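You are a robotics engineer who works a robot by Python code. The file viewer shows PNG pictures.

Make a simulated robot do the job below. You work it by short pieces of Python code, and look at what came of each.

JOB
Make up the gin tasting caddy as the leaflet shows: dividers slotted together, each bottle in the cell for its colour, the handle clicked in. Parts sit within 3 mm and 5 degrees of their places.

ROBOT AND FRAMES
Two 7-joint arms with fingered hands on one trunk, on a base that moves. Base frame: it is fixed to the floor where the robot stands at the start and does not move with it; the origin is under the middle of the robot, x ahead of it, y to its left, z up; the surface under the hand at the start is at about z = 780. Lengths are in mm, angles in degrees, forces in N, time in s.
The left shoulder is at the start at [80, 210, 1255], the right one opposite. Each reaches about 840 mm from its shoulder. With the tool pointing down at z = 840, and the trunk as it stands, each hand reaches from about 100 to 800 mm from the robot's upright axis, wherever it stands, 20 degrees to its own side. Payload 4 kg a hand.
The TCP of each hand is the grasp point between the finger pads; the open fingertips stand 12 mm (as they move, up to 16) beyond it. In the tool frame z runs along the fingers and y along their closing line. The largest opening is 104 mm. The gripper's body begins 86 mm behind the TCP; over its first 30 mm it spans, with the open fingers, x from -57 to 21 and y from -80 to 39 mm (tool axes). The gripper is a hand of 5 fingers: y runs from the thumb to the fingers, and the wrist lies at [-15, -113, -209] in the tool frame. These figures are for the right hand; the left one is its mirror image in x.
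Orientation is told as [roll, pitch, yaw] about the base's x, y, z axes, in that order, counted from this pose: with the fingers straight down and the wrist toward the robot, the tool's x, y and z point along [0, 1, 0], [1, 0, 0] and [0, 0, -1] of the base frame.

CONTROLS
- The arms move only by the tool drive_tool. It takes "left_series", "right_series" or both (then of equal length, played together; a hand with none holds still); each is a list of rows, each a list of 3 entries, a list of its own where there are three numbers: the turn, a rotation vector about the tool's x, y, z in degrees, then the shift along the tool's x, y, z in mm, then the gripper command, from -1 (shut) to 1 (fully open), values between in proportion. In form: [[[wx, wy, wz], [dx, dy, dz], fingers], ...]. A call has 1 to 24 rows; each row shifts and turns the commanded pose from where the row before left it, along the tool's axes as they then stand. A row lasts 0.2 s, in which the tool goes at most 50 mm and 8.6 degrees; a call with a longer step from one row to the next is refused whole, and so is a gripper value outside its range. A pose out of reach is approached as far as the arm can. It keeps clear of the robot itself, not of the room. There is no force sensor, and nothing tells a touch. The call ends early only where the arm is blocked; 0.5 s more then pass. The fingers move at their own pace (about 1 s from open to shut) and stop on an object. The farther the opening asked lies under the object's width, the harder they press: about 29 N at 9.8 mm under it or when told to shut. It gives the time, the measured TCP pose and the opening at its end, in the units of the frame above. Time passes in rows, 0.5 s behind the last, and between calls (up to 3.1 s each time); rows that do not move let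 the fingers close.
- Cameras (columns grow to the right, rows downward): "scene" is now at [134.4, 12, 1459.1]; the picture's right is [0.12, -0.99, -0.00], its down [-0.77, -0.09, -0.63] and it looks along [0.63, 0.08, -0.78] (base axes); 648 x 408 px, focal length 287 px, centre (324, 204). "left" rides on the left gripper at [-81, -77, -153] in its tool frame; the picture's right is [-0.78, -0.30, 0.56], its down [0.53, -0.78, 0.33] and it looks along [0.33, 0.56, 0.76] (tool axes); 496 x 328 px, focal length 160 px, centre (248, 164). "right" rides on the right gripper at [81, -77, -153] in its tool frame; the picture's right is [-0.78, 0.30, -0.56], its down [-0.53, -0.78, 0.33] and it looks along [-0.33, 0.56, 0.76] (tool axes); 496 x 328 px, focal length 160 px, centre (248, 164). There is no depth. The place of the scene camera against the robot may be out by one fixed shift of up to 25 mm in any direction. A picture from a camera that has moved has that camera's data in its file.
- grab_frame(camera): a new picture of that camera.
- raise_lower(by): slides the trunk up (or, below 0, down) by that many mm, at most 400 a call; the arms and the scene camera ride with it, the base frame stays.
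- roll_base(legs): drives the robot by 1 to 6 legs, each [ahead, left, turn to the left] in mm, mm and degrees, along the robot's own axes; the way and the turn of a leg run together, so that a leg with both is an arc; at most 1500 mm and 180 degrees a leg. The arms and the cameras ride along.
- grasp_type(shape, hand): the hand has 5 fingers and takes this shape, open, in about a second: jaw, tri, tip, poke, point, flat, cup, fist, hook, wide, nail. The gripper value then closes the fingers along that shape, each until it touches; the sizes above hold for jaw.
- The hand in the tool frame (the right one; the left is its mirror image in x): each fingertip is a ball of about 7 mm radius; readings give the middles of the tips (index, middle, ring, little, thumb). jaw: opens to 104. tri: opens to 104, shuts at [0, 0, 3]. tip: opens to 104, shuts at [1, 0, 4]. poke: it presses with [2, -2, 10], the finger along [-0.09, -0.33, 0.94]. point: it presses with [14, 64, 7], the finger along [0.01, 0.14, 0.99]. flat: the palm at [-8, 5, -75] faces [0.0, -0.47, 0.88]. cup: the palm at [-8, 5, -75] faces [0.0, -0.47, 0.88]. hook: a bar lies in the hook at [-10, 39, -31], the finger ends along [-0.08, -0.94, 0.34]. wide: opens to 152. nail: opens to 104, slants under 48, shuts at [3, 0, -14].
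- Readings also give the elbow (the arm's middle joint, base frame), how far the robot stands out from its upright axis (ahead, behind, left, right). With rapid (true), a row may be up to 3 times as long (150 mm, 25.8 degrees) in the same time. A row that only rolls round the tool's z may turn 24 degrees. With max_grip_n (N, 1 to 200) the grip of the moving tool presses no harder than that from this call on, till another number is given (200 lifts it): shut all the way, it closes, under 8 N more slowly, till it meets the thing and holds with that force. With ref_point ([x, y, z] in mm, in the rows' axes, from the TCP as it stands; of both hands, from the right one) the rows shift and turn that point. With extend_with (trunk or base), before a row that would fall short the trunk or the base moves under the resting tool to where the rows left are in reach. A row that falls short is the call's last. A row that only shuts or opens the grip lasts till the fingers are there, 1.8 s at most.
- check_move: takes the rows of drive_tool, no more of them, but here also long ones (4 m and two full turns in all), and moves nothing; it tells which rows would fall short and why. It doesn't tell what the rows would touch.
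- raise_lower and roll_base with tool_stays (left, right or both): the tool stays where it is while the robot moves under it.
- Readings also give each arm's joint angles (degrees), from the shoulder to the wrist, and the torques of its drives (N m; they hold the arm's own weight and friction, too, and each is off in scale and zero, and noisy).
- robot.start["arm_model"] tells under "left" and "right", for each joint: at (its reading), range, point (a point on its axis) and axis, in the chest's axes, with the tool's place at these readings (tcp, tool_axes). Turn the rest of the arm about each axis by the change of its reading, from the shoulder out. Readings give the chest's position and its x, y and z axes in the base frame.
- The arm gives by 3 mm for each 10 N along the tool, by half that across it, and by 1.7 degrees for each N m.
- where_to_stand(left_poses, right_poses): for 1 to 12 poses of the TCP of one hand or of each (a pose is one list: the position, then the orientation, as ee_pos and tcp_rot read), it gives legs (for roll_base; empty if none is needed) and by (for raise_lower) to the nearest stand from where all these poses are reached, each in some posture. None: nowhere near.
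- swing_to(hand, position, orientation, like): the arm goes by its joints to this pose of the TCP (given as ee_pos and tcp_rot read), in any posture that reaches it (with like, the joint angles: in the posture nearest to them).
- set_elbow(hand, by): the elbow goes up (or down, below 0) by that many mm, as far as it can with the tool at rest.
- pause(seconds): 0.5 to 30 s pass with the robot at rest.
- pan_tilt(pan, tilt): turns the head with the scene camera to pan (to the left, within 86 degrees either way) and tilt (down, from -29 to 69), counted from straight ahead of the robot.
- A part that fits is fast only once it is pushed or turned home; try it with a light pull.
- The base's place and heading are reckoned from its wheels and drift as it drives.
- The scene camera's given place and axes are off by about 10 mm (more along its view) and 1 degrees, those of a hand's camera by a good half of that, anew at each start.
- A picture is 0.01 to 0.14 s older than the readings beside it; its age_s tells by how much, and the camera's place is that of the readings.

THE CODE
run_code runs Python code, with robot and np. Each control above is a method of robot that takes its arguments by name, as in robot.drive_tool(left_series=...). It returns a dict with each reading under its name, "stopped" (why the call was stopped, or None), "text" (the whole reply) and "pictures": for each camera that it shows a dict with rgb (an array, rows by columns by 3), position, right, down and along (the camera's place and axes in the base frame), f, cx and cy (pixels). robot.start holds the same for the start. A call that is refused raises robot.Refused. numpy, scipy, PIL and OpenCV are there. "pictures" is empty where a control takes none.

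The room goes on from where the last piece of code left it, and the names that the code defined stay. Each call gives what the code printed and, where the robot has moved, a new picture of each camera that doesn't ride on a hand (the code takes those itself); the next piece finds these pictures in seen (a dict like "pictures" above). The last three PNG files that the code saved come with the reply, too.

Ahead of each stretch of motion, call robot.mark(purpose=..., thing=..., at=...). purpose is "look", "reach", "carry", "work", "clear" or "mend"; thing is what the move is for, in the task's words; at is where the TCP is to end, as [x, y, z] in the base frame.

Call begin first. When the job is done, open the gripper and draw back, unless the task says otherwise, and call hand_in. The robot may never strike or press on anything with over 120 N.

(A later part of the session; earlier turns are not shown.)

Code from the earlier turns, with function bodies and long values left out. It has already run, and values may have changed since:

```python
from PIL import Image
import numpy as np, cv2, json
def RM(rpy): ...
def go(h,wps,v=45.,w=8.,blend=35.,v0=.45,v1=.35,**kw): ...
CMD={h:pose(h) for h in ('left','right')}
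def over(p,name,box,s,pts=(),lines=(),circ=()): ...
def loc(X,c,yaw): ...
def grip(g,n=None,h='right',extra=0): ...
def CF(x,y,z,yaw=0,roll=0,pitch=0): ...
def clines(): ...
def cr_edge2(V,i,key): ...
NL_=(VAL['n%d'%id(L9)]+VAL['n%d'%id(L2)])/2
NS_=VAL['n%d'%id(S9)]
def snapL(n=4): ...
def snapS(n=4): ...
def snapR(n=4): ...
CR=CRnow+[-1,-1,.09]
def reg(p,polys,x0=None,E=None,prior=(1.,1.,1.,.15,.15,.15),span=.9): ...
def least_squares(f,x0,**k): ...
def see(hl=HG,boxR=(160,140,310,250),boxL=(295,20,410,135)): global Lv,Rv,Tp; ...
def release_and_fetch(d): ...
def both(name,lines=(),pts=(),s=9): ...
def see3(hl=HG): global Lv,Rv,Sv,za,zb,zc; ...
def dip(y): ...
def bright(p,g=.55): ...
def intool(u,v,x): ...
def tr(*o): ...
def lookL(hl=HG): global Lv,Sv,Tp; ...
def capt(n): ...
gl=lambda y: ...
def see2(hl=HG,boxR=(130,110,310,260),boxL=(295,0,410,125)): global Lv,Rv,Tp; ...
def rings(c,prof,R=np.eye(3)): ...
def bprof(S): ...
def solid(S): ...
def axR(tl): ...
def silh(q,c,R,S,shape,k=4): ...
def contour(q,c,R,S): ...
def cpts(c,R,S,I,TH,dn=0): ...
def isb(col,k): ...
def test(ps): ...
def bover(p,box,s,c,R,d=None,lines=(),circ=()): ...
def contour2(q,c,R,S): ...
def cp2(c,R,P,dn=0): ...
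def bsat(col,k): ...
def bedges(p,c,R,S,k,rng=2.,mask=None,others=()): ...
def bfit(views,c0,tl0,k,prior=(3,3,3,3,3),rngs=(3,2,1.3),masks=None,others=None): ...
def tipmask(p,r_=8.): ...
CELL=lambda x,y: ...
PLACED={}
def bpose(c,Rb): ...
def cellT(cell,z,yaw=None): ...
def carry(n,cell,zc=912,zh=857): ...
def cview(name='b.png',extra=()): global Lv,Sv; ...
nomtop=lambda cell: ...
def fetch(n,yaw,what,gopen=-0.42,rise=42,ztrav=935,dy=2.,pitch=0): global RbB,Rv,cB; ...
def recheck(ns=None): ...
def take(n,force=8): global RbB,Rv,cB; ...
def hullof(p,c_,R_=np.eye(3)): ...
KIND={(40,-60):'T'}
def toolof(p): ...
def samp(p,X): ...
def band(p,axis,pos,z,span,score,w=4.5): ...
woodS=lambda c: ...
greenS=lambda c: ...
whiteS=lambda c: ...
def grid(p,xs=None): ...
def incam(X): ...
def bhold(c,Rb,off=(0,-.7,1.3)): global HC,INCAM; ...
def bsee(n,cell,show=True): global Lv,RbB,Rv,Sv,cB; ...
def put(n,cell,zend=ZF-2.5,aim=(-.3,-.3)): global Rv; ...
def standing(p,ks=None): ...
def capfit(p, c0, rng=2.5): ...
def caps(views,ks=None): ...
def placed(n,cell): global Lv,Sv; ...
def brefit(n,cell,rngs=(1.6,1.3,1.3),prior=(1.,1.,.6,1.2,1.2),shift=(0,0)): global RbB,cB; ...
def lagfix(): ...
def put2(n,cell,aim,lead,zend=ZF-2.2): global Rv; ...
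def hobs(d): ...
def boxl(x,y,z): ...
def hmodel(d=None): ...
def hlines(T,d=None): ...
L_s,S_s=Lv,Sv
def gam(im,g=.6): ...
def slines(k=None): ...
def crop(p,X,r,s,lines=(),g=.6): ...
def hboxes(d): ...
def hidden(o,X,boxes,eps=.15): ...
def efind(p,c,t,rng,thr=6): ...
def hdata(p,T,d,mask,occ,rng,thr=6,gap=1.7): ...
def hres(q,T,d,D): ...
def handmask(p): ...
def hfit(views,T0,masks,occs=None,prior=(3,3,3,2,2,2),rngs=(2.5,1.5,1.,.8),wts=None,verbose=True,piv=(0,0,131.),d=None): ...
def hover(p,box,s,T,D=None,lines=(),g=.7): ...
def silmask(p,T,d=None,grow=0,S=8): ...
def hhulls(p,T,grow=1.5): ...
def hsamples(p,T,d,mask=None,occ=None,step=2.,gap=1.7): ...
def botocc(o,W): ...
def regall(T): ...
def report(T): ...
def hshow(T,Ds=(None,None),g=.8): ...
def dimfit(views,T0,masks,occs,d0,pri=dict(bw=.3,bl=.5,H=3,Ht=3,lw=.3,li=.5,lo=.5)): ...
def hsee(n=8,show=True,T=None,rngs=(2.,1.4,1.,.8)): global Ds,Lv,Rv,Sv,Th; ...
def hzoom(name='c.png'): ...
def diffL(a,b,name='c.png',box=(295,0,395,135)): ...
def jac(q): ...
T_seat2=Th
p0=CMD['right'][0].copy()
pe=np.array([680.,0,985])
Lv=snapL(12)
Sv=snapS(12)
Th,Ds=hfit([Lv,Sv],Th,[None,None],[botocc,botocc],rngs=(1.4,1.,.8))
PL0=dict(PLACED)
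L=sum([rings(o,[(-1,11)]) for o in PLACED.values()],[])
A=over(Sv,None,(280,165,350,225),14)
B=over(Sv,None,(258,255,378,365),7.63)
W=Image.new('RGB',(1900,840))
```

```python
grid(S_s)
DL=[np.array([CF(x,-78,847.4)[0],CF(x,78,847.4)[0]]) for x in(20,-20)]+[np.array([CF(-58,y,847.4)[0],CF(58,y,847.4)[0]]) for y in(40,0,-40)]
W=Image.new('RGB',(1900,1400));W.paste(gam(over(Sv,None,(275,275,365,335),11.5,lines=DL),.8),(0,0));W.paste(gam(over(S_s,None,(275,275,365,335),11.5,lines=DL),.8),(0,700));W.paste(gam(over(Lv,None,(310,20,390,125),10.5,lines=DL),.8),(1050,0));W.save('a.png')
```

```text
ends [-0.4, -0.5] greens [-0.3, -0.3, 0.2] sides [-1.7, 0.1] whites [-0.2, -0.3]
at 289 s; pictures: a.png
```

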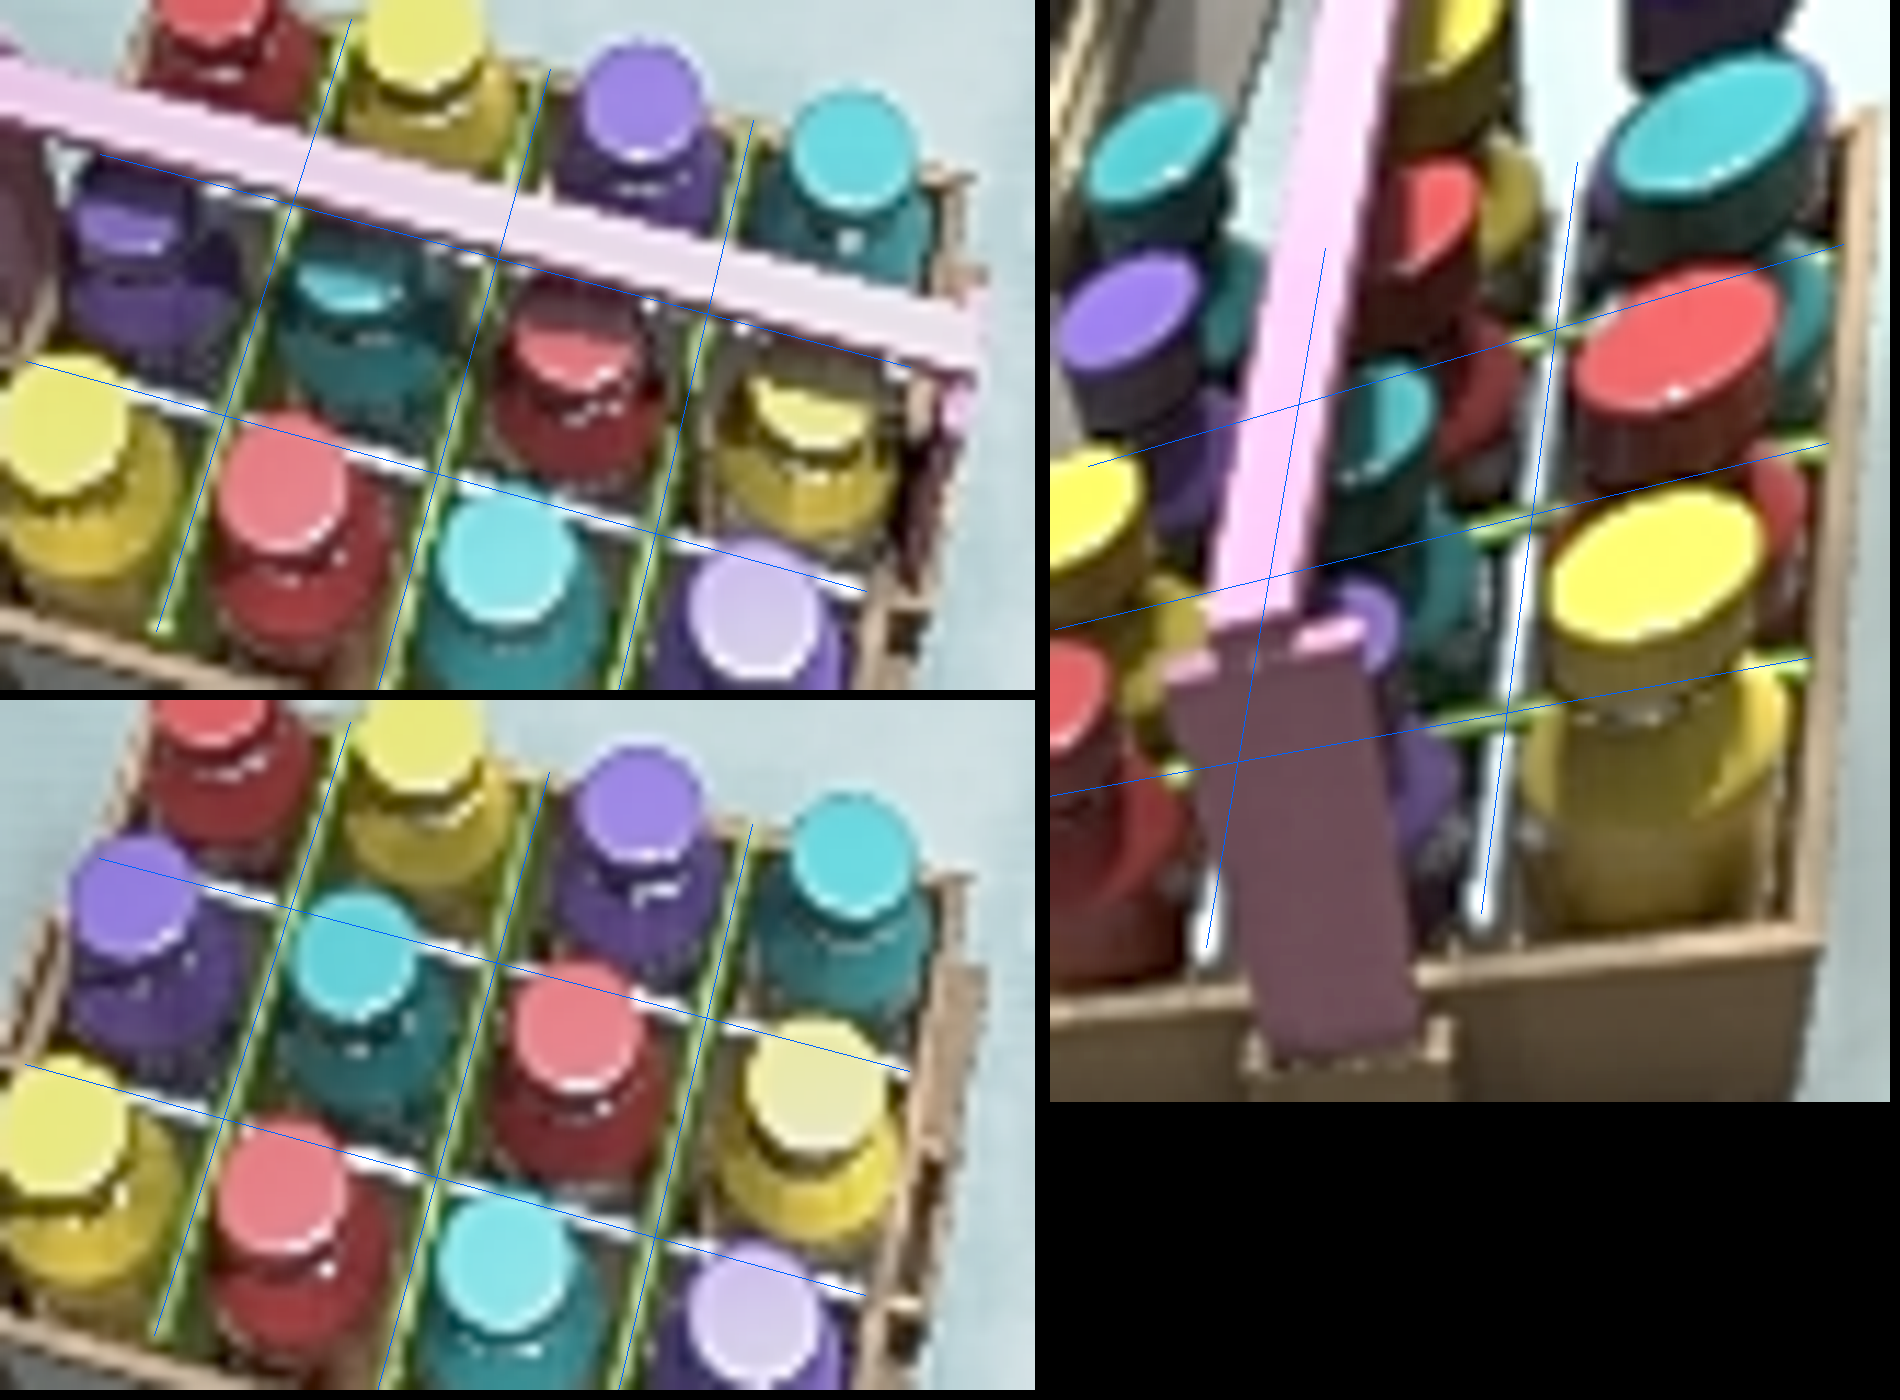

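Request:
hand_in()

```text
Handed in.
```

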